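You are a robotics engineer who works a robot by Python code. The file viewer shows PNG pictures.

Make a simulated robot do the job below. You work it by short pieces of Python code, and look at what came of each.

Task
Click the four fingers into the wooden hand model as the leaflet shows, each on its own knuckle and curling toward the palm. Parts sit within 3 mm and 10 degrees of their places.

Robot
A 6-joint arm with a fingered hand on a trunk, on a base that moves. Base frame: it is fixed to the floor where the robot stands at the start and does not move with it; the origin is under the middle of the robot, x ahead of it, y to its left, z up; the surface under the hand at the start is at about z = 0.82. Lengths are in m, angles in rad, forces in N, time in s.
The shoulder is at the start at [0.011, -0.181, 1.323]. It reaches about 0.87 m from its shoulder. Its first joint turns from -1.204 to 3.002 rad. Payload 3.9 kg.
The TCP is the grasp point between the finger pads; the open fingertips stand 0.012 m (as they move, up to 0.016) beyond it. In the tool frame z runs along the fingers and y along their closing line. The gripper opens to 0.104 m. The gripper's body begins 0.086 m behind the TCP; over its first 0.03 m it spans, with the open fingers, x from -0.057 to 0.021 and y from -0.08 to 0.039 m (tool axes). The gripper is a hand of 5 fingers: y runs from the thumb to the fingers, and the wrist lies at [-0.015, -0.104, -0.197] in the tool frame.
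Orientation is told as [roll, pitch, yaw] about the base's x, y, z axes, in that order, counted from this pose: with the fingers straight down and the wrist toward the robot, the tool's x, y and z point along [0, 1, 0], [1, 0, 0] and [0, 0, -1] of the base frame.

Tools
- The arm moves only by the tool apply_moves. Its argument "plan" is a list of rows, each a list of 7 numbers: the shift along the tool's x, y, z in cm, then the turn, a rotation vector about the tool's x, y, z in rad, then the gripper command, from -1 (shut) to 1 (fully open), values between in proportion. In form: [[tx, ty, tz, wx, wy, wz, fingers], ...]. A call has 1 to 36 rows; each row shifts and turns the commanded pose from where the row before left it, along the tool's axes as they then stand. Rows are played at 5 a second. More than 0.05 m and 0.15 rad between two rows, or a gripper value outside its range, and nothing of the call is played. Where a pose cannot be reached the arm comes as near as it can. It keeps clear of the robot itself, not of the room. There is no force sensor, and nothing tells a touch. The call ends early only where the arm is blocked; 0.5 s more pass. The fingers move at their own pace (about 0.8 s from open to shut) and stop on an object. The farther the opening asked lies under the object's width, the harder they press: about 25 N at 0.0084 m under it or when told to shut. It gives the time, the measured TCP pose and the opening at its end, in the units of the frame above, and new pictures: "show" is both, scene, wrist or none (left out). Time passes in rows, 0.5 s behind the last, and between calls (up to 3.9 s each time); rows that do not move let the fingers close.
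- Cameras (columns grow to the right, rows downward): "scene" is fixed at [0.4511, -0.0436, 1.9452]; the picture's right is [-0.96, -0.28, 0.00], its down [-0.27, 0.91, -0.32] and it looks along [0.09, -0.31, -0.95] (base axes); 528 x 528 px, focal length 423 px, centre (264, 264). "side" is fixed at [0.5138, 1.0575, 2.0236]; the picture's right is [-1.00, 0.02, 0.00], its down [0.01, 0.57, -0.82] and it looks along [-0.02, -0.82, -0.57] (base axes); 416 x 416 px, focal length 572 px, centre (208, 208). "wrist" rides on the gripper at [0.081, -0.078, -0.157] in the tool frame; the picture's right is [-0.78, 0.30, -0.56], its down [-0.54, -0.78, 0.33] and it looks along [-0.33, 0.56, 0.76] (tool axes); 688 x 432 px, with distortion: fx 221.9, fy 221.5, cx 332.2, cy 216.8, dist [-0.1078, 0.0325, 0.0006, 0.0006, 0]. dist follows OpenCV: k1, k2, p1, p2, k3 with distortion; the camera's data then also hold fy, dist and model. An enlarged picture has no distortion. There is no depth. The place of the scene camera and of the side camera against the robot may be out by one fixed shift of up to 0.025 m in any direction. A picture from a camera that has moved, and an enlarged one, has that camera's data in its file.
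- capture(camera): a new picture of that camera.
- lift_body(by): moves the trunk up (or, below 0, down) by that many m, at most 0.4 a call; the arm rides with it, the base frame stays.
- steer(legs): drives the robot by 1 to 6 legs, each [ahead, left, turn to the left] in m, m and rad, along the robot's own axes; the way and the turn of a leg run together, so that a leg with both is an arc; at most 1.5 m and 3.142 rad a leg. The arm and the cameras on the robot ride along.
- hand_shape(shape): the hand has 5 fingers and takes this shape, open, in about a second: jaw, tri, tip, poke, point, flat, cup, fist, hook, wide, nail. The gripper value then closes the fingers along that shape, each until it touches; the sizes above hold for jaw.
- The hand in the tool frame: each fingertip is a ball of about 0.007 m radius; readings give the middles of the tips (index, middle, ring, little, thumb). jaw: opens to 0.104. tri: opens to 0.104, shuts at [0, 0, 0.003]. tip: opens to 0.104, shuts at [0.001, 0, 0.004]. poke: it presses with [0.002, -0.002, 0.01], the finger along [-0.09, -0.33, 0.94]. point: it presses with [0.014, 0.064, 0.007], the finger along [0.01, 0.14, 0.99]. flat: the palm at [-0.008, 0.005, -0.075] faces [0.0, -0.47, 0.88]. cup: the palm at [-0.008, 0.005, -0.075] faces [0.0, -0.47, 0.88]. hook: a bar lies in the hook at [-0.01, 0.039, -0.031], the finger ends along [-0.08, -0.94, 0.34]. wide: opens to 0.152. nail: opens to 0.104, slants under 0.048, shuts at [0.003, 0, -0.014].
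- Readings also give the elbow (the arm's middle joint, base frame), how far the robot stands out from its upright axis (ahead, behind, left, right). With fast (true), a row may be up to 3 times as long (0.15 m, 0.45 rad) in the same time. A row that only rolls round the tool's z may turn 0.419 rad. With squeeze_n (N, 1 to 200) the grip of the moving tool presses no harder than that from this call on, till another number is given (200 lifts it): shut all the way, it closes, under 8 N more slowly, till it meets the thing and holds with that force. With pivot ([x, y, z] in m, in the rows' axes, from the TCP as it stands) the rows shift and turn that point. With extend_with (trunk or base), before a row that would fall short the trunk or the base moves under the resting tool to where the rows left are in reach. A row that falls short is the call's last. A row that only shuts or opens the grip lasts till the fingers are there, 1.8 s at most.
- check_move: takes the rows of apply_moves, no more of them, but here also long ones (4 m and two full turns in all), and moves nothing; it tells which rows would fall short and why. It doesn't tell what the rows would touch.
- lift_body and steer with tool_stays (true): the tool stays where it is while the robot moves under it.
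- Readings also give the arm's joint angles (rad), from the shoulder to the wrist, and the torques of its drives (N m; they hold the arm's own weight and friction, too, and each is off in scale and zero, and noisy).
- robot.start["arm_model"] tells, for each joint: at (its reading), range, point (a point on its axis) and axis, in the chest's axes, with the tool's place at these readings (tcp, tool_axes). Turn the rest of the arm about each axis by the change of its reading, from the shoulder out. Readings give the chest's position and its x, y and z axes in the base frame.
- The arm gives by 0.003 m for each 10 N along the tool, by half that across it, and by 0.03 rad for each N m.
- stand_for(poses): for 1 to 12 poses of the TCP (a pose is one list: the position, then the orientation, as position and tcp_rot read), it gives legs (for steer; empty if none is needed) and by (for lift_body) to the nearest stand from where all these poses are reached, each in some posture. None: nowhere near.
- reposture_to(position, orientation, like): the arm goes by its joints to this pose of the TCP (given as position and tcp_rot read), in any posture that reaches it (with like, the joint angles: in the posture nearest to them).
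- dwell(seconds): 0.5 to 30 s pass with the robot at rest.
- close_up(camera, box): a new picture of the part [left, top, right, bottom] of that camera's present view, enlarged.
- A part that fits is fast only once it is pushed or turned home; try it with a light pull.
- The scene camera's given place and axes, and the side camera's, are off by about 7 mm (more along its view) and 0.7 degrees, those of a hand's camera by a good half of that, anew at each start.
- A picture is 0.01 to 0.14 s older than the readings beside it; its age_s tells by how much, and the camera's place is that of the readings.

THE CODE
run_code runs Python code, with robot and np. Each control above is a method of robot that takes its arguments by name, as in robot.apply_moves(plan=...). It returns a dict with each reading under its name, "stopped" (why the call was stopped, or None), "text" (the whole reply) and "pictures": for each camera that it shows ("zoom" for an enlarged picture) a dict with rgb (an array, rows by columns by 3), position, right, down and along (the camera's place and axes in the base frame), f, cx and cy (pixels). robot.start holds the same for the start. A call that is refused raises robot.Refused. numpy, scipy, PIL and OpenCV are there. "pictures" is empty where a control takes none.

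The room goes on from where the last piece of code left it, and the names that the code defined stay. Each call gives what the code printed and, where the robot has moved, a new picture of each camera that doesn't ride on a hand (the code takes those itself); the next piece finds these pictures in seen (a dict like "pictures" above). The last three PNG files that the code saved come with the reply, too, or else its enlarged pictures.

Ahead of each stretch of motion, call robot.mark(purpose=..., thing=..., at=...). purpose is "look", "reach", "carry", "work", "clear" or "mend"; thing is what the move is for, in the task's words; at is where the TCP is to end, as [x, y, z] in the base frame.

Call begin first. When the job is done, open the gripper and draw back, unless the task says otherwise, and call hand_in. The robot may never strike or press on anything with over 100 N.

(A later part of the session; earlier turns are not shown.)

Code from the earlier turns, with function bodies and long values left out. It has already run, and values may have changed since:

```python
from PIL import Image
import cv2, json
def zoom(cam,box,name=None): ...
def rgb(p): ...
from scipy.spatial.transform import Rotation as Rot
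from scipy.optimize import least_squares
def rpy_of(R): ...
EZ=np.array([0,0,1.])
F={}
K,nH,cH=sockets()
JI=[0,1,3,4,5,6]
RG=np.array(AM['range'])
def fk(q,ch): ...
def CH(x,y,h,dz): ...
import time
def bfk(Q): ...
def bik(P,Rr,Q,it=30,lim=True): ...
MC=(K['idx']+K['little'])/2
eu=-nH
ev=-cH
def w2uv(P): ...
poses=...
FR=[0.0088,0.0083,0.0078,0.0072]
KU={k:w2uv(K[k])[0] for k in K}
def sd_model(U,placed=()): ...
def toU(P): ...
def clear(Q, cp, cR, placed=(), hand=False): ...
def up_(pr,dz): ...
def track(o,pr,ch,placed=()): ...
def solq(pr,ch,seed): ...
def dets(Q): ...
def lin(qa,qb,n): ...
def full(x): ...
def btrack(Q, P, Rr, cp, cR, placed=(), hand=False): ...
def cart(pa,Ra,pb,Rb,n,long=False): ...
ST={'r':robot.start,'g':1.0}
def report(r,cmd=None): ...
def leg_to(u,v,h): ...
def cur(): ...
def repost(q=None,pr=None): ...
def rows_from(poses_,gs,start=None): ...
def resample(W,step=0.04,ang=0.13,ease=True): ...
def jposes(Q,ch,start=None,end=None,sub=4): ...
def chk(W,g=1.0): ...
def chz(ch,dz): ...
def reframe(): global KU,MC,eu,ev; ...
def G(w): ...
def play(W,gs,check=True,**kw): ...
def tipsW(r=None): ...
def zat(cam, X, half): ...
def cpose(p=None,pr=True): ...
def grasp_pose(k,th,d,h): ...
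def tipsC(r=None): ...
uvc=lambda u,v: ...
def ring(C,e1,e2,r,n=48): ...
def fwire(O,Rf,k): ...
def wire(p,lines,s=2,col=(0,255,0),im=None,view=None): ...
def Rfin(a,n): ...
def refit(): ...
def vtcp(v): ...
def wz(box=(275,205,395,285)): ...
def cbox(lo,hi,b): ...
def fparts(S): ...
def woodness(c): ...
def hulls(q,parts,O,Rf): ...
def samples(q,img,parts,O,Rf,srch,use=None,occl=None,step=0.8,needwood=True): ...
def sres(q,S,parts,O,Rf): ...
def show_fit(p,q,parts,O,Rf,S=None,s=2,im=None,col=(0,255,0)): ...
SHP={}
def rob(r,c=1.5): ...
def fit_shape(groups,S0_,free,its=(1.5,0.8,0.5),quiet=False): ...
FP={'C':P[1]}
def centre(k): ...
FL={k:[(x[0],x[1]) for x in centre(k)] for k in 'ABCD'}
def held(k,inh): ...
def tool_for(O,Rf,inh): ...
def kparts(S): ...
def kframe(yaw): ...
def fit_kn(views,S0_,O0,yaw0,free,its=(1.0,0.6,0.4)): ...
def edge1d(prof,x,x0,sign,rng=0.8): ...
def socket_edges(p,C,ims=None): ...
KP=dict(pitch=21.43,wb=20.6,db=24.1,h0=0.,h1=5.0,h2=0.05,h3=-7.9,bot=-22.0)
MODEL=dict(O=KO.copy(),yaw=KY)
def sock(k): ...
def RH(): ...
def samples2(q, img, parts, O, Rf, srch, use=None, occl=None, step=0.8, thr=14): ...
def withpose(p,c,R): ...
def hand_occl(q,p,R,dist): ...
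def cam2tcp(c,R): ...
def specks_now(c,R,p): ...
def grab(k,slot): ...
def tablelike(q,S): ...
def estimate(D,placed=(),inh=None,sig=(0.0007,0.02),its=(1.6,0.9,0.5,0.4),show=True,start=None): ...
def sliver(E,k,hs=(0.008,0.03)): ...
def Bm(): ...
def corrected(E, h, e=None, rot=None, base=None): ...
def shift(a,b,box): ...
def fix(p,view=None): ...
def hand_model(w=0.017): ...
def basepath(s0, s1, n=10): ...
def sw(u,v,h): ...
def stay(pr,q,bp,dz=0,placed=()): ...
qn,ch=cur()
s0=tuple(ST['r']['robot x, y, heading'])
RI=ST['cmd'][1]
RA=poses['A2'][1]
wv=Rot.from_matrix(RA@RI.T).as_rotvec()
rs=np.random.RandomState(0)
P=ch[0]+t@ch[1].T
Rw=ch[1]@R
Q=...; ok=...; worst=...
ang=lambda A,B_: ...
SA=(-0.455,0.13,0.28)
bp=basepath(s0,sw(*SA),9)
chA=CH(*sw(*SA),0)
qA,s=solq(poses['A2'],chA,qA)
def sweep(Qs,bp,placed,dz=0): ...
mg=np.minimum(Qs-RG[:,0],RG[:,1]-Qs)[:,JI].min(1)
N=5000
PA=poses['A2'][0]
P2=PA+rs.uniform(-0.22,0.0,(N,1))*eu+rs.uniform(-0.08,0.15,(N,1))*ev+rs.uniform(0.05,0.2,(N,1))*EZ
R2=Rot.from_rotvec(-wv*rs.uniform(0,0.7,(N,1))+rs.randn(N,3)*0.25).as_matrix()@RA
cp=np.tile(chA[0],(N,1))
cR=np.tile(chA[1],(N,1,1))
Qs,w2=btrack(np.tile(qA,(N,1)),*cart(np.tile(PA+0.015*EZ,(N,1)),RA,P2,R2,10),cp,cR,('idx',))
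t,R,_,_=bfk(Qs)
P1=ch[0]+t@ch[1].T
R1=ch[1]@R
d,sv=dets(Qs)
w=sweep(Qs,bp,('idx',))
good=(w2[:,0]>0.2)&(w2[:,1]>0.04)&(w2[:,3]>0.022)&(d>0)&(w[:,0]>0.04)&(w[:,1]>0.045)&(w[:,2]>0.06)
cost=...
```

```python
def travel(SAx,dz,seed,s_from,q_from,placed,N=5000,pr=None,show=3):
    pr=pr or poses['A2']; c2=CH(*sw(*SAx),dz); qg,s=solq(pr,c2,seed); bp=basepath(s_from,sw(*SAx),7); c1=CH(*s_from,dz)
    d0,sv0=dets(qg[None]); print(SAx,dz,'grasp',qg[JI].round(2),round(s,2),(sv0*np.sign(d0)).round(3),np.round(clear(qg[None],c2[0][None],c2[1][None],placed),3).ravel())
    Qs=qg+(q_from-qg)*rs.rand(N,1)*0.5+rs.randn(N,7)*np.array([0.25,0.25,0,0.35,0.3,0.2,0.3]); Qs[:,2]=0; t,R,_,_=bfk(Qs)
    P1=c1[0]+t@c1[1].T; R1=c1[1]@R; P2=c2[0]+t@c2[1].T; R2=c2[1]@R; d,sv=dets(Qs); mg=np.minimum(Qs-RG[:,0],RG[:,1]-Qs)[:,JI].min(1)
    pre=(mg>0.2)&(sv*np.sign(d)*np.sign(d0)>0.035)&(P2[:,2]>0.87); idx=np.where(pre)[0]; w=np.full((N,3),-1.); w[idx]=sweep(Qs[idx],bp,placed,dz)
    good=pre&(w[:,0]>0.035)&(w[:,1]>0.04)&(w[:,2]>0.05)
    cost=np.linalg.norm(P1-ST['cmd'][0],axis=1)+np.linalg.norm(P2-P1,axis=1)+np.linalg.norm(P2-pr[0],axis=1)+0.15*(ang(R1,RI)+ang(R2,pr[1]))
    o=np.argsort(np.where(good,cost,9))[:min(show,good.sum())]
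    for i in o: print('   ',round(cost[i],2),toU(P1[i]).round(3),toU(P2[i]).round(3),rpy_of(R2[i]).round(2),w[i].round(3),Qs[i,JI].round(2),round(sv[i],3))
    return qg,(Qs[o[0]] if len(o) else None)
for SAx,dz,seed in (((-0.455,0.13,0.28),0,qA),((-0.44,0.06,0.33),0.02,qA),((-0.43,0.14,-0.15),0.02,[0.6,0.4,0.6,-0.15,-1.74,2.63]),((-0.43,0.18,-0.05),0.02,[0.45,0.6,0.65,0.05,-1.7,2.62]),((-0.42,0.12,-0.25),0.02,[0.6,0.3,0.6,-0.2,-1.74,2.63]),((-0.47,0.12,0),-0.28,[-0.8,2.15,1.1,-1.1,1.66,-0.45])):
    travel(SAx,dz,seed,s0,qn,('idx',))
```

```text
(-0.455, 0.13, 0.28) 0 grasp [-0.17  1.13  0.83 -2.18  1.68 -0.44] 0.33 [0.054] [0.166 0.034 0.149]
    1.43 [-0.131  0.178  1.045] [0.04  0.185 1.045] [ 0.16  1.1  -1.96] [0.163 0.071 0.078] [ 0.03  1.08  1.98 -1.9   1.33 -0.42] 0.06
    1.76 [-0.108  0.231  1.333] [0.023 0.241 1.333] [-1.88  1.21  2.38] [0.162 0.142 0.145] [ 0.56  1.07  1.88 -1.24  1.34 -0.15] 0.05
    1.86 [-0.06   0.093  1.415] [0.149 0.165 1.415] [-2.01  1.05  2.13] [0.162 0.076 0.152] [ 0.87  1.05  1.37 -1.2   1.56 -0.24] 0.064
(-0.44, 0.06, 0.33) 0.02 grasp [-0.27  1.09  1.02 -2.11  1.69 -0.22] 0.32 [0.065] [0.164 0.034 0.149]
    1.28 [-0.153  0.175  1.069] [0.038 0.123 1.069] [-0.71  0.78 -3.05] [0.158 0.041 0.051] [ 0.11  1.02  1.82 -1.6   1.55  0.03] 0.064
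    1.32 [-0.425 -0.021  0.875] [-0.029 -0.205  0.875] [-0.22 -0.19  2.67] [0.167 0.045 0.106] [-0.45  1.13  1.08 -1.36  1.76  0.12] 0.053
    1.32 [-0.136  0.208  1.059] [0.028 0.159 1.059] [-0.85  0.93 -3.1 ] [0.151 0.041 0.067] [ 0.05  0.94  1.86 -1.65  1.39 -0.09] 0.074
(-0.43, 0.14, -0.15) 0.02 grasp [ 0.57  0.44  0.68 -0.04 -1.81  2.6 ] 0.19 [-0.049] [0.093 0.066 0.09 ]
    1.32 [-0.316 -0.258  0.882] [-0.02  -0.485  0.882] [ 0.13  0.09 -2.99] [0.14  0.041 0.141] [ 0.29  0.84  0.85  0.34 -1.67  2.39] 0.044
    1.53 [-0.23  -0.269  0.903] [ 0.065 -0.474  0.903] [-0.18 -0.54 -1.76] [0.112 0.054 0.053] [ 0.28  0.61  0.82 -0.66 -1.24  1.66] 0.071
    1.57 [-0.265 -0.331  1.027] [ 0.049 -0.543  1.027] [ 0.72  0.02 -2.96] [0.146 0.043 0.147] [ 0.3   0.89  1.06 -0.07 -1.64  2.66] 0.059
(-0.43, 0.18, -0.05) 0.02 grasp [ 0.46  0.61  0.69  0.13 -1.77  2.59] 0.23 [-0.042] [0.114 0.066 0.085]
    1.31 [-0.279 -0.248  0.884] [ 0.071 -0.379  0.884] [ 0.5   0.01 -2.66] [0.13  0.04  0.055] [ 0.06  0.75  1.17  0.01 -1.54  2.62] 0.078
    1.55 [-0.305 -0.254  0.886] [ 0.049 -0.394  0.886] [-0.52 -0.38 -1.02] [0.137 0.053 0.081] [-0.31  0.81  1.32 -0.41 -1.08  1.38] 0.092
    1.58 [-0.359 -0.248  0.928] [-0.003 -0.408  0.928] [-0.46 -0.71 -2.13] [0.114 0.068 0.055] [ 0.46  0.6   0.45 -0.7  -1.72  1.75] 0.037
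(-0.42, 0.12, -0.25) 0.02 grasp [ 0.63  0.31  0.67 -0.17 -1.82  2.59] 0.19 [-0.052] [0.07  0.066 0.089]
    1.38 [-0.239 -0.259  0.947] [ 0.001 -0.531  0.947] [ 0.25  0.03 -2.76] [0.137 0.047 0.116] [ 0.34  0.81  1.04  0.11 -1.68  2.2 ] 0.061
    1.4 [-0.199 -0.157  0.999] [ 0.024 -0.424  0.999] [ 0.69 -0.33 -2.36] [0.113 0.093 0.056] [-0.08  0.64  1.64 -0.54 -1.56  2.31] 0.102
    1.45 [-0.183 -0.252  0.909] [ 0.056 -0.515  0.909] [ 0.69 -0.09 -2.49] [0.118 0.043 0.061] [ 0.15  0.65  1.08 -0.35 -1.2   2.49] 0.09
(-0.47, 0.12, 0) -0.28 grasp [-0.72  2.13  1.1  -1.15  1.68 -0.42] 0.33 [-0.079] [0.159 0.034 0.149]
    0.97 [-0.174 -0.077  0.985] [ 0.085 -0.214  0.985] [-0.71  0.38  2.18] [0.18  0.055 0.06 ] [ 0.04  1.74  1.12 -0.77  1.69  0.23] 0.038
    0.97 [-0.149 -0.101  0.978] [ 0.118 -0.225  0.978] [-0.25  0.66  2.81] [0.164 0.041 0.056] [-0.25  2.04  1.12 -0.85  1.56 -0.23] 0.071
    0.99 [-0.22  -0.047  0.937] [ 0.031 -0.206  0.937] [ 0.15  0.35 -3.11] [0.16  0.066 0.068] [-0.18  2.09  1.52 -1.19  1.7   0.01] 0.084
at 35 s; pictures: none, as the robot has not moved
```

```python
def plan_base(qs,s_from,S_to,qg_seed,pr,placed,n1=7,n2=3,dz=0,qm0=None,freeS=True,cm=0.04,croom=0.045,umax=-0.44,sgn=1):
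    c1=CH(*s_from,dz); nb=5
    def un(x):
        S=np.array(S_to)+x[:3]*freeS; Q=np.zeros((n1+n2+3,7)); Q[0]=qs; Q[1:,JI]=x[3:].reshape(-1,6); return S,Q
    def res(x,info=False):
        S,Q=un(x); c2=CH(*sw(*S),dz); bp=[CH(*b,dz) for b in basepath(s_from,sw(*S),nb+2)]; m=n1+1
        QQ=np.vstack([Q[:m+1],np.tile(Q[m],(nb,1)),Q[m:]]); cs=[c1]*(m+1)+bp[1:-1]+[c2]*(len(Q)-m); cp=np.array([c[0] for c in cs]); cR=np.array([c[1] for c in cs])
        t,R,_,_=bfk(QQ); T=cp+np.einsum('nij,nj->ni',cR,t); Rw=cR@R; a,b,c=clear(QQ,cp,cR,placed,True); d,sv=dets(Q); mg=np.minimum(Q-RG[:,0],RG[:,1]-Q)[:,JI]
        need=np.full(len(QQ),croom); need[-1]=0.018; need[-2]=0.03; needm=np.full(len(QQ),cm); needm[0]=0; needm[1]=0.02
        if info: print('stand',S.round(3)); print(np.column_stack([QQ[:,JI],toU(T),a,b,c]).round(3)); print((sv*np.sign(d)).round(3))
        return np.concatenate([np.diff(T,axis=0).ravel(),0.12*Rot.from_matrix(Rw[1:]@Rw[:-1].transpose(0,2,1)).as_rotvec().ravel(),0.08*np.diff(Q[:,JI],axis=0).ravel(),
            6*np.maximum(0,0.035-a),8*np.maximum(0,need-b),8*np.maximum(0,needm-c),0.8*np.maximum(0,0.25-mg).ravel(),6*np.maximum(0,0.05-sgn*sv*np.sign(d)),
            30*(T[-1]-pr[0]),10*Rot.from_matrix(Rw[-1]@pr[1].T).as_rotvec(),[20*max(0,S[0]-umax)],x[:3]*[0.3,0.3,0.1]])
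    init=np.vstack([lin(qs,qm0,n1+2)[1:],lin(qm0,qg_seed,n2+2)[1:]])
    s=least_squares(res,np.r_[0,0,0,init[:,JI].ravel()],max_nfev=30); res(s.x,True); S,Q=un(s.x); return S,Q[:n1+2],Q[n1+1:]
c0=ST['cmd']; back=(c0[0]+0.032*nH+0.004*EZ,c0[1]); qb,_=track(qn,back,ch)
HM=hand_model(0.036); t0=time.time()
SA,Q1,Q2=plan_base(qb,s0,(-0.445,0.06,0.33),full([-0.3,1.13,1.05,-2.1,1.7,-0.22]),up_(poses['A2'],0.022),('idx',),qm0=full([-0.45,1.13,1.08,-1.5,1.7,0.05])); print(time.time()-t0)
```

```text
stand [-0.512 -0.036  0.502]
[[-0.069  0.824  1.179 -0.511  1.002 -0.375 -0.066  0.005  1.014  0.138  0.1    0.027]
 [-0.114  0.905  1.156 -0.569  1.127 -0.328 -0.095  0.005  1.004  0.147  0.12   0.031]
 [-0.153  0.977  1.134 -0.631  1.247 -0.294 -0.125  0.004  0.995  0.154  0.141  0.04 ]
 [-0.143  0.995  1.082 -0.74   1.341 -0.26  -0.146  0.002  0.975  0.156  0.139  0.046]
 [-0.128  1.007  1.035 -0.852  1.428 -0.235 -0.167 -0.001  0.956  0.157  0.119  0.061]
 [-0.112  1.013  0.995 -0.968  1.508 -0.217 -0.189 -0.005  0.937  0.157  0.101  0.082]
 [-0.095  1.013  0.961 -1.086  1.58  -0.206 -0.211 -0.008  0.918  0.157  0.089  0.106]
 [-0.079  1.009  0.934 -1.206  1.644 -0.202 -0.234 -0.011  0.899  0.157  0.084  0.132]
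 [-0.067  0.997  0.912 -1.322  1.704 -0.203 -0.257 -0.011  0.88   0.156  0.078  0.158]
 [-0.067  0.997  0.912 -1.322  1.704 -0.203 -0.216 -0.042  0.88   0.156  0.06   0.122]
 [-0.067  0.997  0.912 -1.322  1.704 -0.203 -0.17  -0.066  0.88   0.156  0.046  0.093]
 [-0.067  0.997  0.912 -1.322  1.704 -0.203 -0.121 -0.083  0.88   0.156  0.046  0.061]
 [-0.067  0.997  0.912 -1.322  1.704 -0.203 -0.07  -0.093  0.88   0.156  0.046  0.039]
 [-0.067  0.997  0.912 -1.322  1.704 -0.203 -0.019 -0.094  0.88   0.156  0.044  0.04 ]
 [-0.067  0.997  0.912 -1.322  1.704 -0.203  0.032 -0.088  0.88   0.156  0.044  0.037]
 [-0.087  1.05   0.851 -1.427  1.762 -0.232  0.036 -0.144  0.872  0.16   0.038  0.062]
 [-0.141  1.104  0.833 -1.528  1.769 -0.244  0.037 -0.2    0.863  0.165  0.031  0.108]
 [-0.21   1.153  0.921 -1.721  1.76  -0.175  0.034 -0.254  0.856  0.168  0.026  0.153]
 [-0.224  1.162  0.974 -1.98   1.779 -0.125  0.041 -0.305  0.854  0.169  0.022  0.16 ]]
[0.072 0.065 0.059 0.058 0.057 0.057 0.057 0.058 0.059 0.054 0.05  0.051 0.055]
13.364670515060425
at 35 s; pictures: none, as the robot has not moved
```

```python
import inspect,types
ps=robot.capture(camera='scene')['pictures']['scene']; pd=robot.capture(camera='side')['pictures']['side']; pw=robot.capture(camera='wrist')['pictures']['wrist']
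Image.fromarray(np.hstack([cv2.resize(rgb(ps),(840,840),interpolation=cv2.INTER_CUBIC),cv2.resize(rgb(pd),(840,840),interpolation=cv2.INTER_CUBIC)])).save('a.png')
Image.fromarray(cv2.resize(rgb(pw),None,fx=2,fy=2,interpolation=cv2.INTER_CUBIC)).save('b.png')
print(nH,cH,eu,ev,MC)
for k in 'ABC': print(k,F[k],w2uv(F[k]['O']), centre(k))
print(FL,FR,KU)
print(RG)
```

```text
[-0.927   0.3752  0.    ] [-0.3752 -0.927   0.    ] [ 0.927  -0.3752 -0.    ] [ 0.3752  0.927  -0.    ] [ 0.5283 -0.2588  0.    ]
A {'O': array([ 0.4541, -0.575 ,  0.8284]), 'a': array([-0.0842,  0.9965, -0.    ])} [[ 0.0498 -0.321   0.8284]] [[0.004  0.     0.    ]
 [0.0379 0.     0.    ]
 [0.0653 0.0084 0.    ]
 [0.0785 0.0186 0.    ]]
B {'O': array([ 0.6744, -0.393 ,  0.8285]), 'a': array([-0.99  ,  0.1411, -0.    ])} [[ 0.1857 -0.0696  0.8285]] [[0.004  0.     0.    ]
 [0.0255 0.     0.    ]
 [0.0438 0.006  0.    ]
 [0.0511 0.0118 0.    ]]
C {'O': array([ 0.6229, -0.1761,  0.8286]), 'a': array([-0.972 ,  0.2349, -0.    ])} [[0.0566 0.1121 0.8286]] [[0.004  0.     0.    ]
 [0.0322 0.     0.    ]
 [0.0554 0.0071 0.    ]
 [0.066  0.0154 0.    ]]
{'A': [(np.float64(0.004), np.float64(0.0)), (np.float64(0.03785821883174917), np.float64(0.0)), (np.float64(0.06533367634836357), np.float64(0.008352772862700295)), (np.float64(0.07852787166315518), np.float64(0.018645078213829))], 'B': [(np.float64(0.004), np.float64(0.0)), (np.float64(0.02549245247805794), np.float64(0.0)), (np.float64(0.04382008773282644), np.float64(0.005954905768335713)), (np.float64(0.05107217991748919), np.float64(0.011772100198637073))], 'C': [(np.float64(0.004), np.float64(0.0)), (np.float64(0.032217047493249135), np.float64(0.0)), (np.float64(0.05537392519604964), np.float64(0.007126432246691953)), (np.float64(0.06596585617372376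), np.float64(0.015399970899533152))], 'D': [(np.float64(0.004), np.float64(0.0)), (np.float64(0.032217047493249135), np.float64(0.0)), (np.float64(0.05537392519604964), np.float64(0.007126432246691953)), (np.float64(0.06596585617372376), np.float64(0.015399970899533152))]} [0.0088, 0.0083, 0.0078, 0.0072] {'little': array([ 0.0322, -0.    ,  0.9824]), 'ring': array([0.0107, 0.    , 0.9904]), 'mid': array([-0.0107, -0.    ,  0.9953]), 'idx': array([-0.0322, -0.    ,  0.9904])}
[[-1.1519  2.9671]
 [-0.4014  2.5656]
 [ 0.      0.    ]
 [ 0.0349  2.5133]
 [-2.8623  2.8623]
 [-2.0071  2.0071]
 [-3.002   3.002 ]]
at 35 s; pictures: a.png, b.png
```

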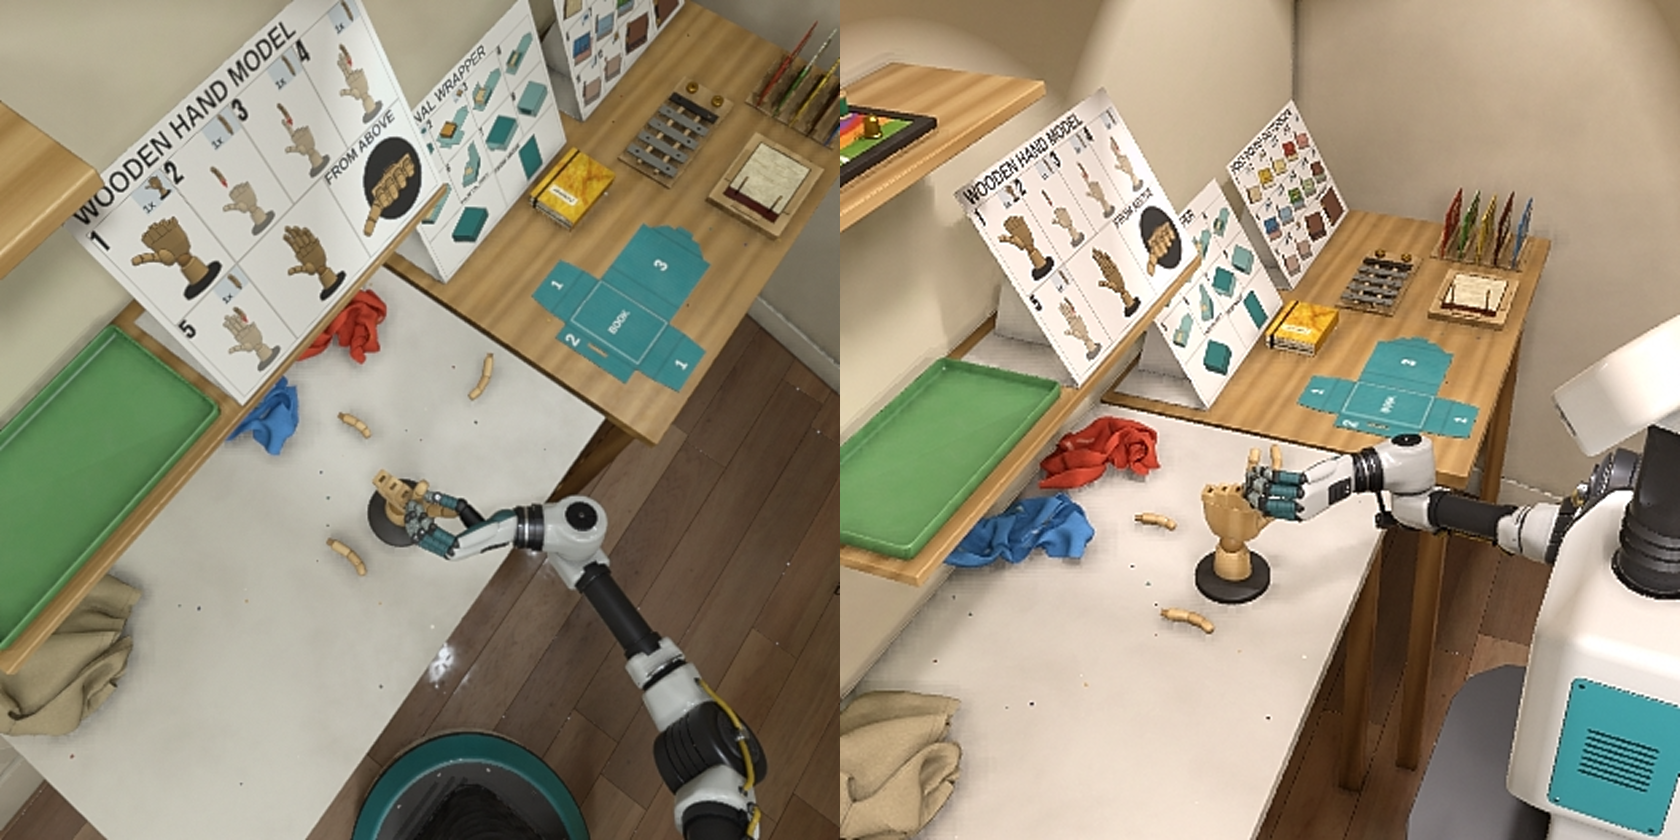

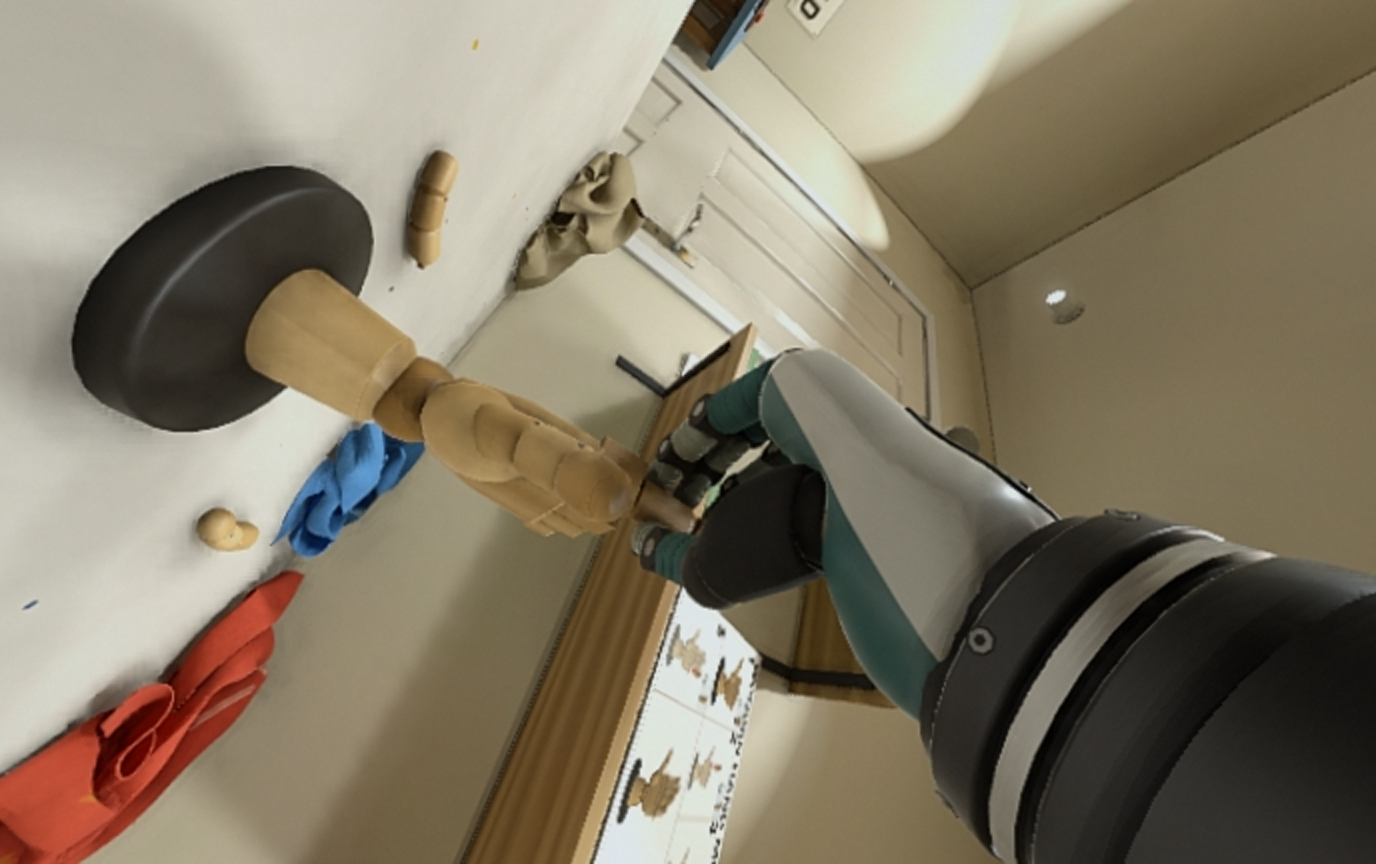

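```python
import time
np.set_printoptions(linewidth=200,suppress=True)
print('SA',SA); print(Q1[:,JI].round(3)); print(Q2[:,JI].round(3)); print(qb)
print(poses['A2'], w2uv(poses['A2'][0]))
print(HM.shape)
S1w=tuple(ST['r']['robot x, y, heading']); print(S1w)
t0=time.time()
HM=hand_model(0.036)
SAb,Q1b,Q2b=plan_base(qb,S1w,SA,Q2[-1],up_(poses['A2'],0.022),('idx',),qm0=Q1[-1],cm=0.06)
print(time.time()-t0)
```

```text
SA [-0.5123 -0.0356  0.5016]
[[-0.069  0.824  1.179 -0.511  1.002 -0.375]
 [-0.114  0.905  1.156 -0.569  1.127 -0.328]
 [-0.153  0.977  1.134 -0.631  1.247 -0.294]
 [-0.143  0.995  1.082 -0.74   1.341 -0.26 ]
 [-0.128  1.007  1.035 -0.852  1.428 -0.235]
 [-0.112  1.013  0.995 -0.968  1.508 -0.217]
 [-0.095  1.013  0.961 -1.086  1.58  -0.206]
 [-0.079  1.009  0.934 -1.206  1.644 -0.202]
 [-0.067  0.997  0.912 -1.322  1.704 -0.203]]
[[-0.067  0.997  0.912 -1.322  1.704 -0.203]
 [-0.087  1.05   0.851 -1.427  1.762 -0.232]
 [-0.141  1.104  0.833 -1.528  1.769 -0.244]
 [-0.21   1.153  0.921 -1.721  1.76  -0.175]
 [-0.224  1.162  0.974 -1.98   1.779 -0.125]]
[-0.0689  0.824   0.      1.1792 -0.5108  1.0015 -0.3748]
(array([ 0.452 , -0.5567,  0.8318]), array([[ 0.0837, -0.9965,  0.0088],
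       [-0.991 , -0.0842, -0.1042],
       [ 0.1045,  0.    , -0.9945]])) [[ 0.041  -0.3048  0.8318]]
(210, 4)
(0.1927, 0.3665, -0.418)
stand [-0.551 -0.121  0.671]
[[-0.069  0.824  1.179 -0.511  1.002 -0.375 -0.066  0.005  1.014  0.138  0.1    0.027]
 [-0.139  0.912  1.187 -0.542  1.111 -0.323 -0.098  0.009  1.007  0.148  0.122  0.035]
 [-0.196  0.998  1.202 -0.576  1.232 -0.278 -0.129  0.019  1.007  0.156  0.147  0.053]
 [-0.211  1.027  1.139 -0.652  1.334 -0.237 -0.157  0.01   0.984  0.159  0.149  0.059]
 [-0.192  1.039  1.07  -0.747  1.45  -0.202 -0.181  0.003  0.969  0.16   0.134  0.076]
 [-0.179  1.046  1.005 -0.839  1.55  -0.18  -0.206 -0.005  0.951  0.16   0.121  0.099]
 [-0.162  1.046  0.938 -0.94   1.637 -0.166 -0.232 -0.014  0.932  0.16   0.113  0.125]
 [-0.139  1.04   0.871 -1.059  1.705 -0.156 -0.258 -0.024  0.911  0.16   0.103  0.154]
 [-0.093  1.03   0.815 -1.225  1.754 -0.132 -0.279 -0.036  0.888  0.159  0.098  0.18 ]
 [-0.093  1.03   0.815 -1.225  1.754 -0.132 -0.24  -0.07   0.888  0.159  0.073  0.146]
 [-0.093  1.03   0.815 -1.225  1.754 -0.132 -0.196 -0.096  0.888  0.159  0.063  0.113]
 [-0.093  1.03   0.815 -1.225  1.754 -0.132 -0.147 -0.114  0.888  0.159  0.057  0.083]
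 [-0.093  1.03   0.815 -1.225  1.754 -0.132 -0.096 -0.123  0.888  0.159  0.057  0.062]
 [-0.093  1.03   0.815 -1.225  1.754 -0.132 -0.044 -0.122  0.888  0.159  0.043  0.059]
 [-0.093  1.03   0.815 -1.225  1.754 -0.132  0.007 -0.112  0.888  0.159  0.043  0.056]
 [-0.137  1.077  0.88  -1.434  1.75  -0.015  0.006 -0.161  0.867  0.163  0.037  0.07 ]
 [-0.185  1.128  0.879 -1.563  1.767 -0.013  0.016 -0.215  0.862  0.166  0.031  0.121]
 [-0.216  1.156  0.889 -1.72   1.761 -0.031  0.027 -0.261  0.856  0.168  0.027  0.146]
 [-0.218  1.165  0.878 -1.899  1.775 -0.061  0.04  -0.305  0.854  0.169  0.024  0.159]]
[0.072 0.065 0.057 0.054 0.053 0.052 0.051 0.051 0.051 0.053 0.05  0.05  0.05 ]
17.64655041694641
at 35 s; pictures: none, as the robot has not moved
```

```python
SA=np.array([-0.515,-0.07,0.56])
SAb,Q1,Q2=plan_base(qb,S1w,SA,Q2b[-1],up_(poses['A2'],0.022),('idx',),qm0=Q1b[-1],cm=0.052,freeS=False,croom=0.05)
bp=basepath(S1w,sw(*SA),9); print(np.array([np.r_[w2uv([b[0],b[1],0])[0,:2],b[2]] for b in bp]).round(3))
def hclear(W,placed,H=None,tag=False):
    H=HM if H is None else H; out=[]
    for p,R in W:
        U=toU(p+H[:,:3]@R.T); d=sd_model(U,placed)-H[:,3]; i=d.argmin(); out.append((d[i],i))
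    return out
qn,ch=cur()
back=(ST['cmd'][0]+0.032*nH+0.004*EZ,ST['cmd'][1])
Wd=[ST['cmd']]+jposes(Q1,ch,start=back)
W=resample(Wd,step=0.035,ang=0.12)
print(len(W),[(round(d*1000,1),i) for d,i in hclear([ST['cmd']]+W,('idx',))])
print(w2uv(np.array([w[0] for w in W])).round(3))
print(chk(W,G(0.036)))
```

```text
stand [-0.515 -0.07   0.56 ]
[[-0.069  0.824  1.179 -0.511  1.002 -0.375 -0.066  0.005  1.014  0.138  0.1    0.027]
 [-0.144  0.916  1.195 -0.547  1.112 -0.323 -0.099  0.012  1.007  0.148  0.123  0.037]
 [-0.214  1.005  1.209 -0.584  1.221 -0.282 -0.133  0.018  1.001  0.157  0.148  0.052]
 [-0.211  1.022  1.156 -0.684  1.304 -0.234 -0.154  0.014  0.979  0.158  0.143  0.056]
 [-0.199  1.032  1.104 -0.793  1.39  -0.191 -0.176  0.008  0.958  0.159  0.122  0.072]
 [-0.185  1.038  1.055 -0.906  1.474 -0.155 -0.2    0.003  0.937  0.16   0.104  0.094]
 [-0.167  1.039  1.01  -1.023  1.557 -0.126 -0.225 -0.003  0.918  0.16   0.097  0.12 ]
 [-0.145  1.036  0.969 -1.15   1.639 -0.101 -0.251 -0.009  0.899  0.159  0.091  0.149]
 [-0.121  1.016  0.931 -1.285  1.726 -0.084 -0.28  -0.01   0.879  0.158  0.092  0.181]
 [-0.121  1.016  0.931 -1.285  1.726 -0.084 -0.24  -0.046  0.879  0.158  0.064  0.145]
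 [-0.121  1.016  0.931 -1.285  1.726 -0.084 -0.194 -0.075  0.879  0.158  0.054  0.113]
 [-0.121  1.016  0.931 -1.285  1.726 -0.084 -0.144 -0.096  0.879  0.158  0.047  0.078]
 [-0.121  1.016  0.931 -1.285  1.726 -0.084 -0.091 -0.109  0.879  0.158  0.047  0.055]
 [-0.121  1.016  0.931 -1.285  1.726 -0.084 -0.037 -0.113  0.879  0.158  0.046  0.053]
 [-0.121  1.016  0.931 -1.285  1.726 -0.084  0.018 -0.109  0.879  0.158  0.046  0.05 ]
 [-0.14   1.064  0.902 -1.403  1.756 -0.093  0.026 -0.155  0.87   0.162  0.039  0.064]
 [-0.179  1.109  0.917 -1.549  1.768 -0.084  0.029 -0.204  0.861  0.165  0.031  0.11 ]
 [-0.242  1.158  0.973 -1.714  1.757 -0.061  0.034 -0.256  0.856  0.168  0.027  0.148]
 [-0.282  1.179  1.007 -1.897  1.759 -0.049  0.041 -0.305  0.854  0.17   0.024  0.159]]
[0.072 0.065 0.057 0.056 0.056 0.056 0.056 0.057 0.058 0.055 0.053 0.052 0.053]
[[-0.546  0.454 -0.418]
 [-0.57   0.39  -0.296]
 [-0.587  0.324 -0.174]
 [-0.596  0.256 -0.051]
 [-0.596  0.188  0.071]
 [-0.588  0.12   0.193]
 [-0.571  0.054  0.316]
 [-0.547 -0.01   0.438]
 [-0.515 -0.07   0.56 ]]
13 [(np.float64(7.4), np.int64(110)), (np.float64(11.8), np.int64(133)), (np.float64(29.7), np.int64(133)), (np.float64(32.7), np.int64(110)), (np.float64(40.8), np.int64(110)), (np.float64(47.7), np.int64(110)), (np.float64(52.7), np.int64(110)), (np.float64(67.8), np.int64(110)), (np.float64(87.9), np.int64(110)), (np.float64(110.9), np.int64(110)), (np.float64(135.1), np.int64(110)), (np.float64(160.7), np.int64(110)), (np.float64(176.5), np.int64(106)), (np.float64(182.8), np.int64(105))]
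[[-0.051 -0.     1.011]
 [-0.077  0.002  1.009]
 [-0.099  0.006  1.007]
 [-0.121  0.011  1.004]
 [-0.141  0.013  0.995]
 [-0.159  0.008  0.974]
 [-0.177  0.003  0.957]
 [-0.197 -0.001  0.939]
 [-0.218 -0.006  0.923]
 [-0.239 -0.011  0.907]
 [-0.261 -0.015  0.892]
 [-0.275 -0.015  0.883]
 [-0.281 -0.014  0.878]]
every row is in reach
fingertips at the last pose, as now bent (base frame): [[0.255, -0.154, 0.871], [0.267, -0.15, 0.882], [0.279, -0.149, 0.895], [0.283, -0.147, 0.914], [0.266, -0.179, 0.876]]
at 35 s; pictures: scene, side
```

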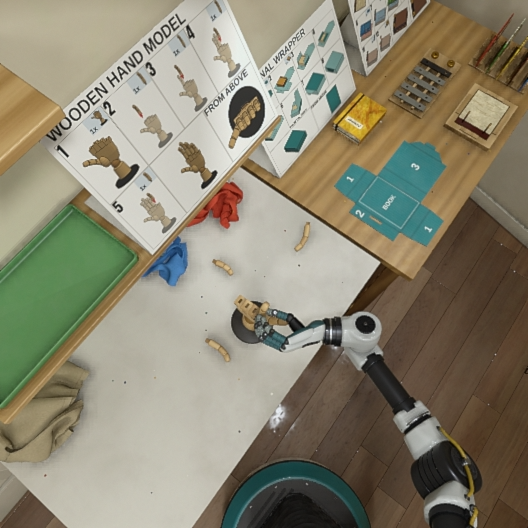

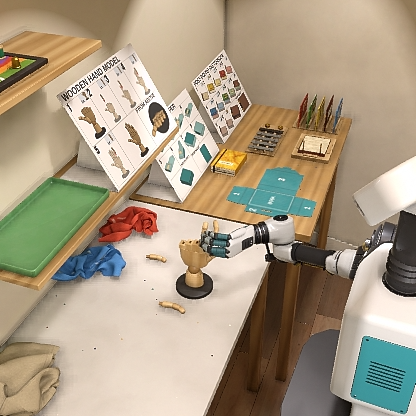

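```python
pre_side=zat('side',sock('idx')+0.02*EZ,0.07); pre_scene=zat('scene',sock('idx')+0.02*EZ,0.06)
robot.mark(purpose='clear',thing='index finger',at=[float(x) for x in W[-1][0]])
r=play([ST['cmd']]+W,G(0.036))
post_side=zat('side',sock('idx')+0.02*EZ,0.07); post_scene=zat('scene',sock('idx')+0.02*EZ,0.06)
L=fwire(sock('idx'),RH(),'D')
Image.fromarray(np.hstack([rgb(pre_side),rgb(post_side),rgb(post_scene)])).save('a.png'); print(rgb(post_side).shape)
```

```text
t 40.1 stopped None pos [ 0.2611 -0.1694  0.8795] uv [-0.2813 -0.0174  0.8795] w 0.034 q [-0.131  1.021  0.948 -1.274  1.714 -0.072]
  err mm [-1.08 -3.    1.1 ] mrad [-2.  -1.4 -2.8]
Traceback (most recent call last):
  File "code81", line 6, in <module>
    Image.fromarray(np.hstack([rgb(pre_side),rgb(post_side),rgb(post_scene)])).save('a.png'); print(rgb(post_side).shape)
                    ~~~~~~~~~^^^^^^^^^^^^^^^^^^^^^^^^^^^^^^^^^^^^^^^^^^^^^^^^
ValueError: all the input array dimensions except for the concatenation axis must match exactly, but along dimension 0, the array at index 0 has size 416 and the array at index 2 has size 528
at 40 s; pictures: scene, side, 476_zoom.png, 479_zoom.png, 480_zoom.png
```

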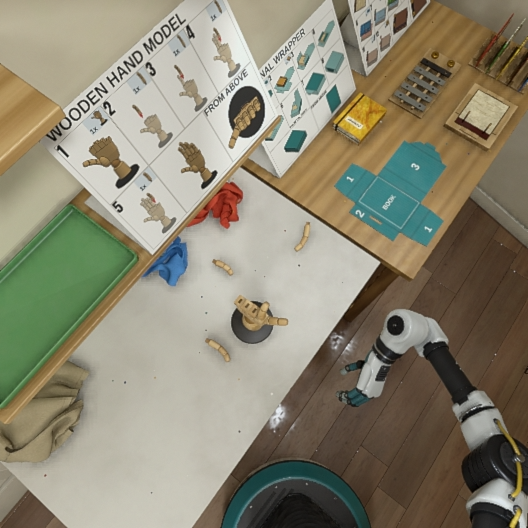

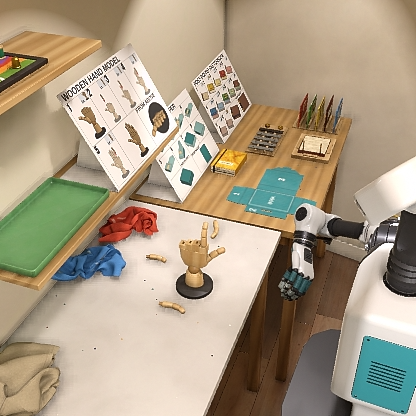

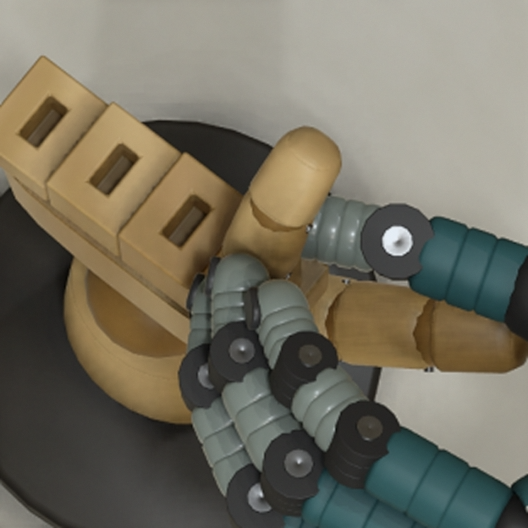

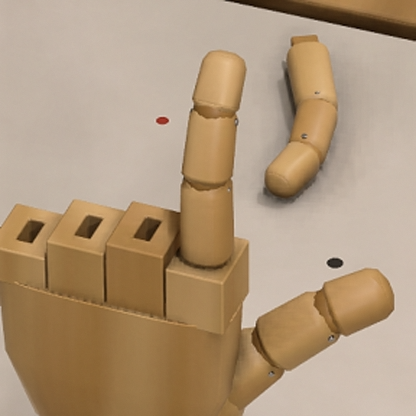

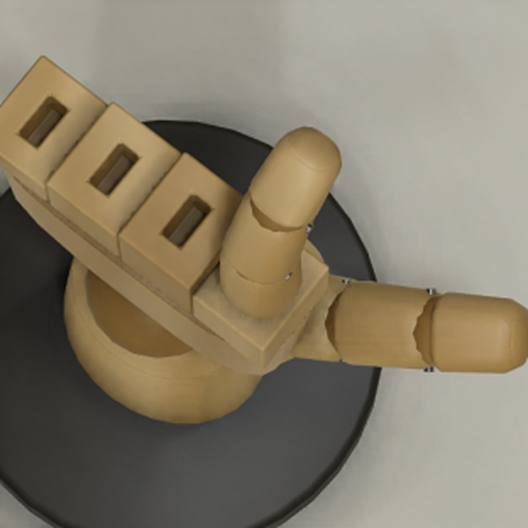

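```python
def hs(ims,h=560): return np.hstack([cv2.resize(i,(int(i.shape[1]*h/i.shape[0]),h),interpolation=cv2.INTER_CUBIC) for i in ims])
z1=zoom('scene',[40,90,170,260]); z2=zoom('scene',[110,10,290,190]); z3=zoom('scene',[165,80,285,200])
Image.fromarray(hs([rgb(z1),rgb(z2),rgb(z3)])).save('a.png')
fp=fparts(SHP['D']); ims=[]
for q in (fix(post_side),fix(post_scene)):
    im=show_fit(q,q,fp,sock('idx'),RH(),None); im=show_fit(q,q,kparts(KP),MODEL['O'],kframe(MODEL['yaw']),None,im=im,col=(0,255,255)); ims.append(im)
Image.fromarray(hs(ims,820)).save('b.png')
pw=robot.capture(camera='wrist')['pictures']['wrist']; Image.fromarray(cv2.resize(rgb(pw),None,fx=2,fy=2,interpolation=cv2.INTER_CUBIC)).save('c.png')
```

```text
at 40 s; pictures: a.png, b.png, c.png
```

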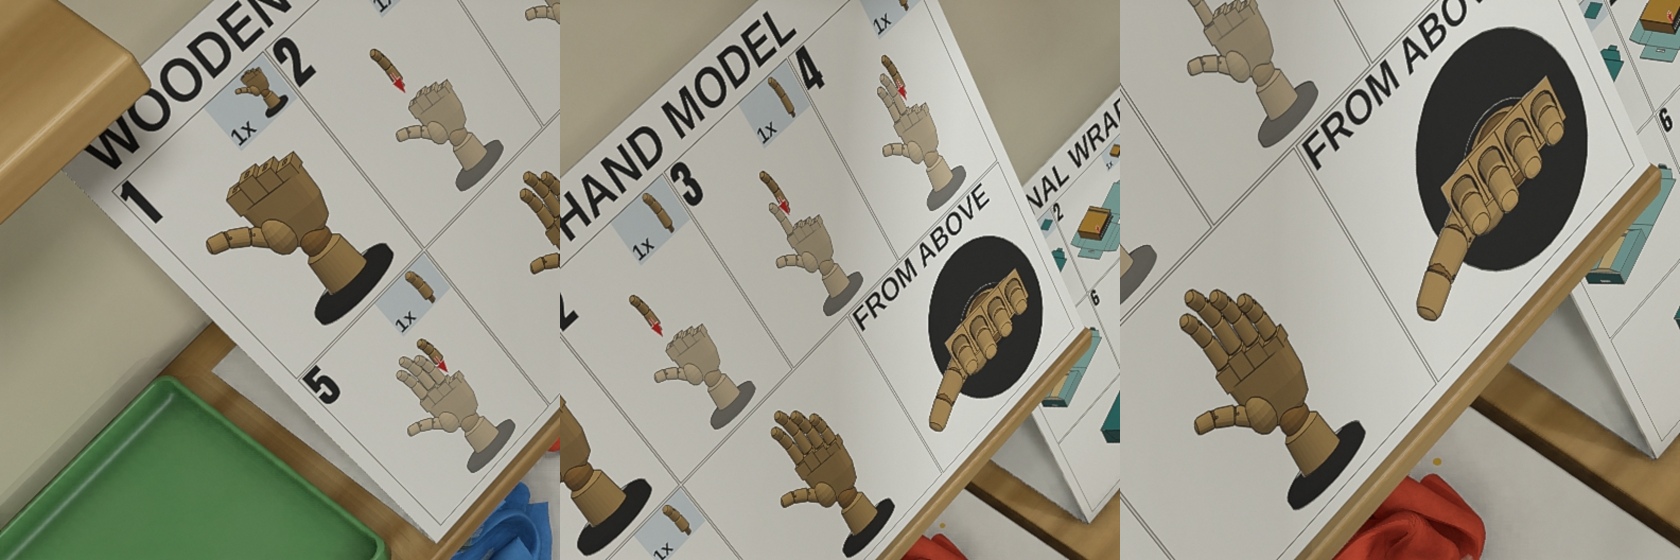

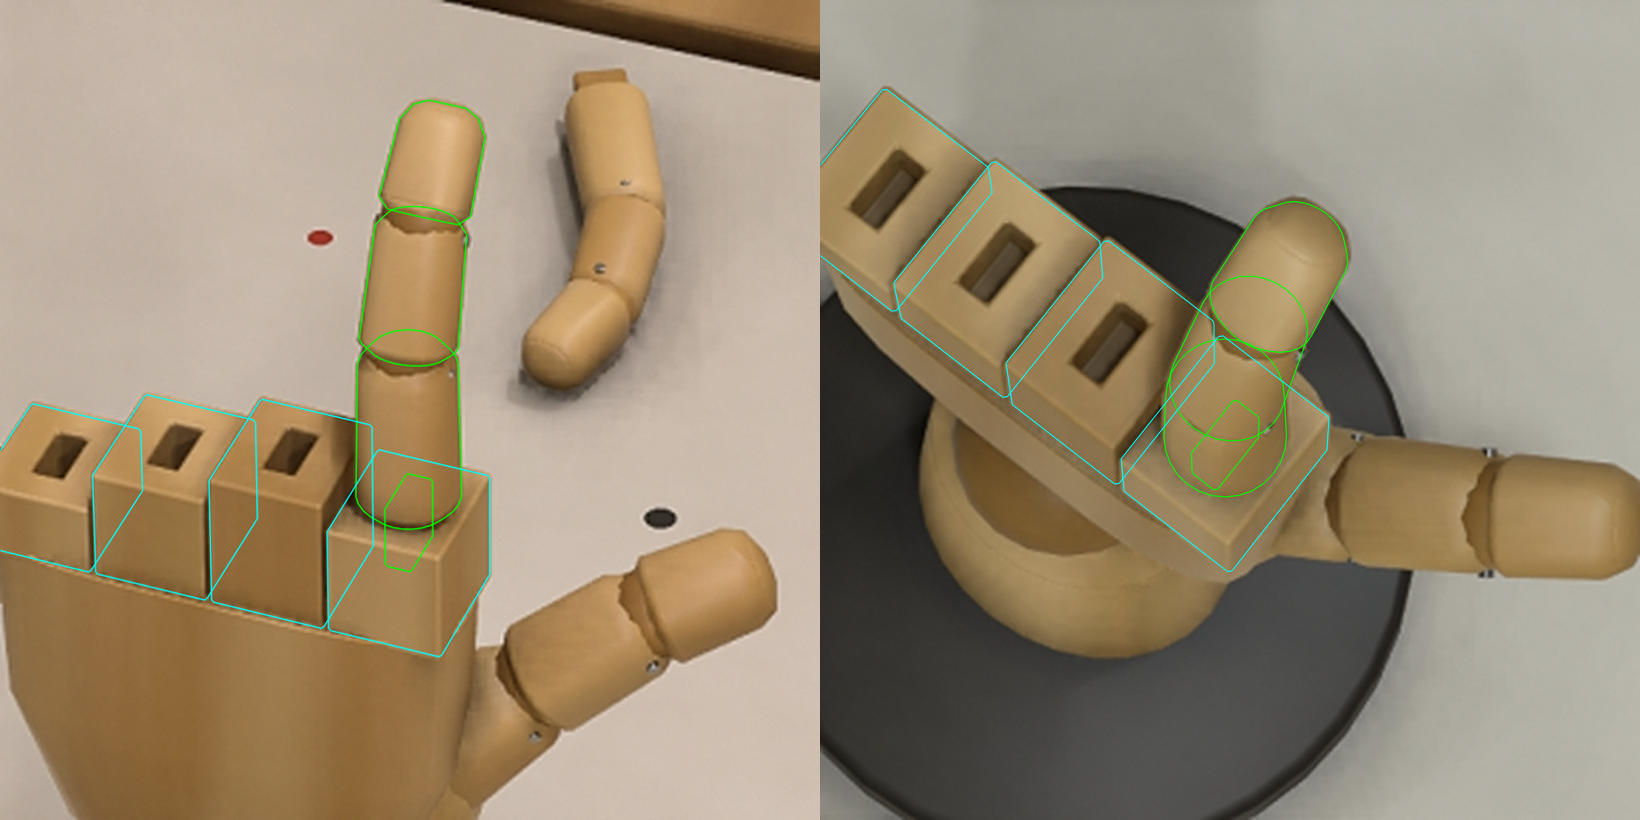

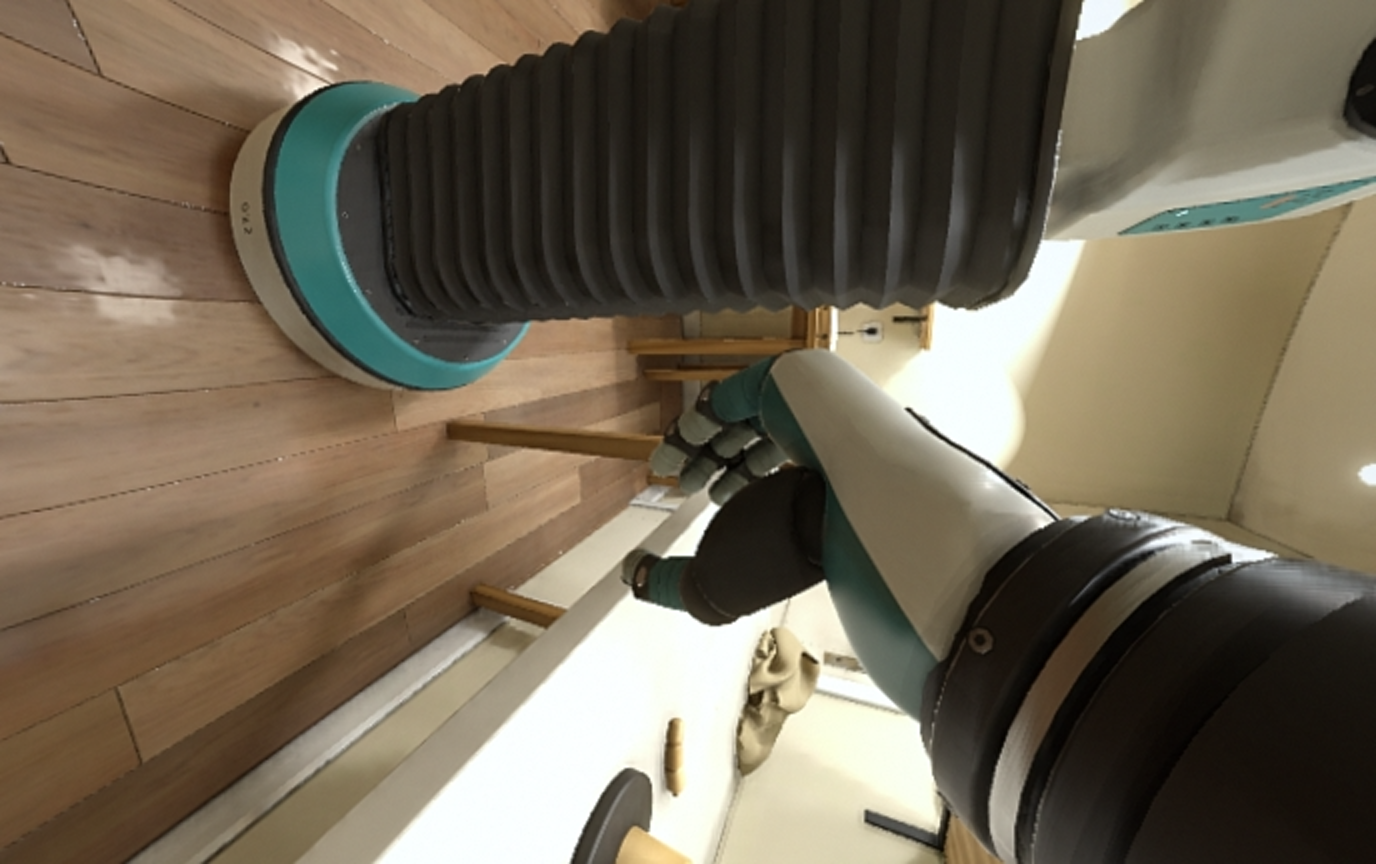

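```python
qn,ch=cur(); bp=basepath(tuple(ST['r']['robot x, y, heading']),sw(*SA),15)
print('sweep',sweep(qn[None],bp,('idx',)), 'chest diff',(ch[0]-CH(*ST['r']['robot x, y, heading'],0)[0]).round(4))
s_=sweep(qn[None],bp,('idx',))[0]
if s_[1]>0.04 and s_[2]>0.04:
    robot.mark(purpose='reach',thing='middle finger',at=[float(x) for x in poses['A2'][0]])
    leg=leg_to(*SA); print(leg)
    r=robot.steer(legs=[leg]); report(r); print(r['robot x, y, heading'],w2uv([*r['robot x, y, heading'][:2],0]))
```

```text
sweep [[0.1581 0.0442 0.0487]] chest diff [-0.0015 -0.0031  0.0015]
[-0.21114522257159724, -0.5036202092401462, 0.978]
t 45.1 stopped None pos [ 0.505  -0.3744  0.8796] uv [ 0.0217 -0.1159  0.8796] w 0.034 q [-0.136  1.025  0.953 -1.269  1.71  -0.07 ]
[0.0244, -0.1322, 0.558] [[-0.5146 -0.0717  0.    ]]
at 45 s; pictures: scene, side
```

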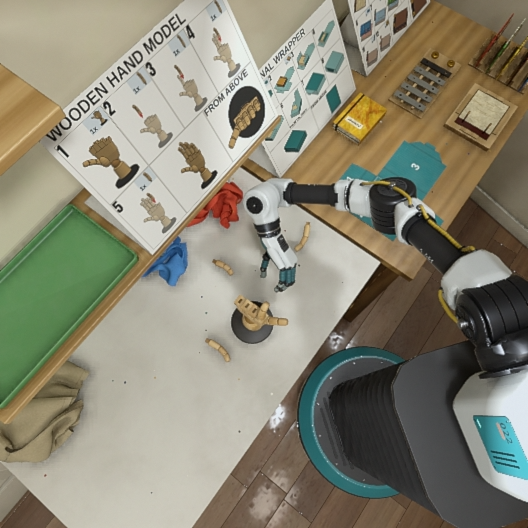

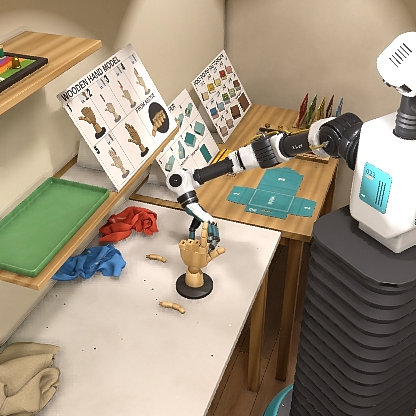

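```python
print(FP.keys(), FP['A'])
def check_part(k,half=0.06):
    O,Rf=FP[k]; c=O+Rf@centre(k)[1]; ims=[]; out=[]
    for cam in ('scene','side'):
        z=zat(cam,c,half); q=fix(z); out.append(z); ims.append(show_fit(q,q,fparts(SHP[k]),O,Rf,None))
    return out,ims
try:
    zs,ims=check_part('A'); Image.fromarray(hs(ims,820)).save('a.png')
except Exception as e: print(e)
pw=robot.capture(camera='wrist')['pictures']['wrist']; Image.fromarray(cv2.resize(rgb(pw),None,fx=2,fy=2,interpolation=cv2.INTER_CUBIC)).save('c.png')
```

```text
dict_keys(['C', 'A', 'B']) [array([ 0.4541, -0.575 ,  0.8284]), array([[-0.0842,  0.9964,  0.0115],
       [ 0.9965,  0.0841,  0.0025],
       [-0.0015, -0.0116,  0.9999]])]
at 45 s; pictures: a.png, c.png
```

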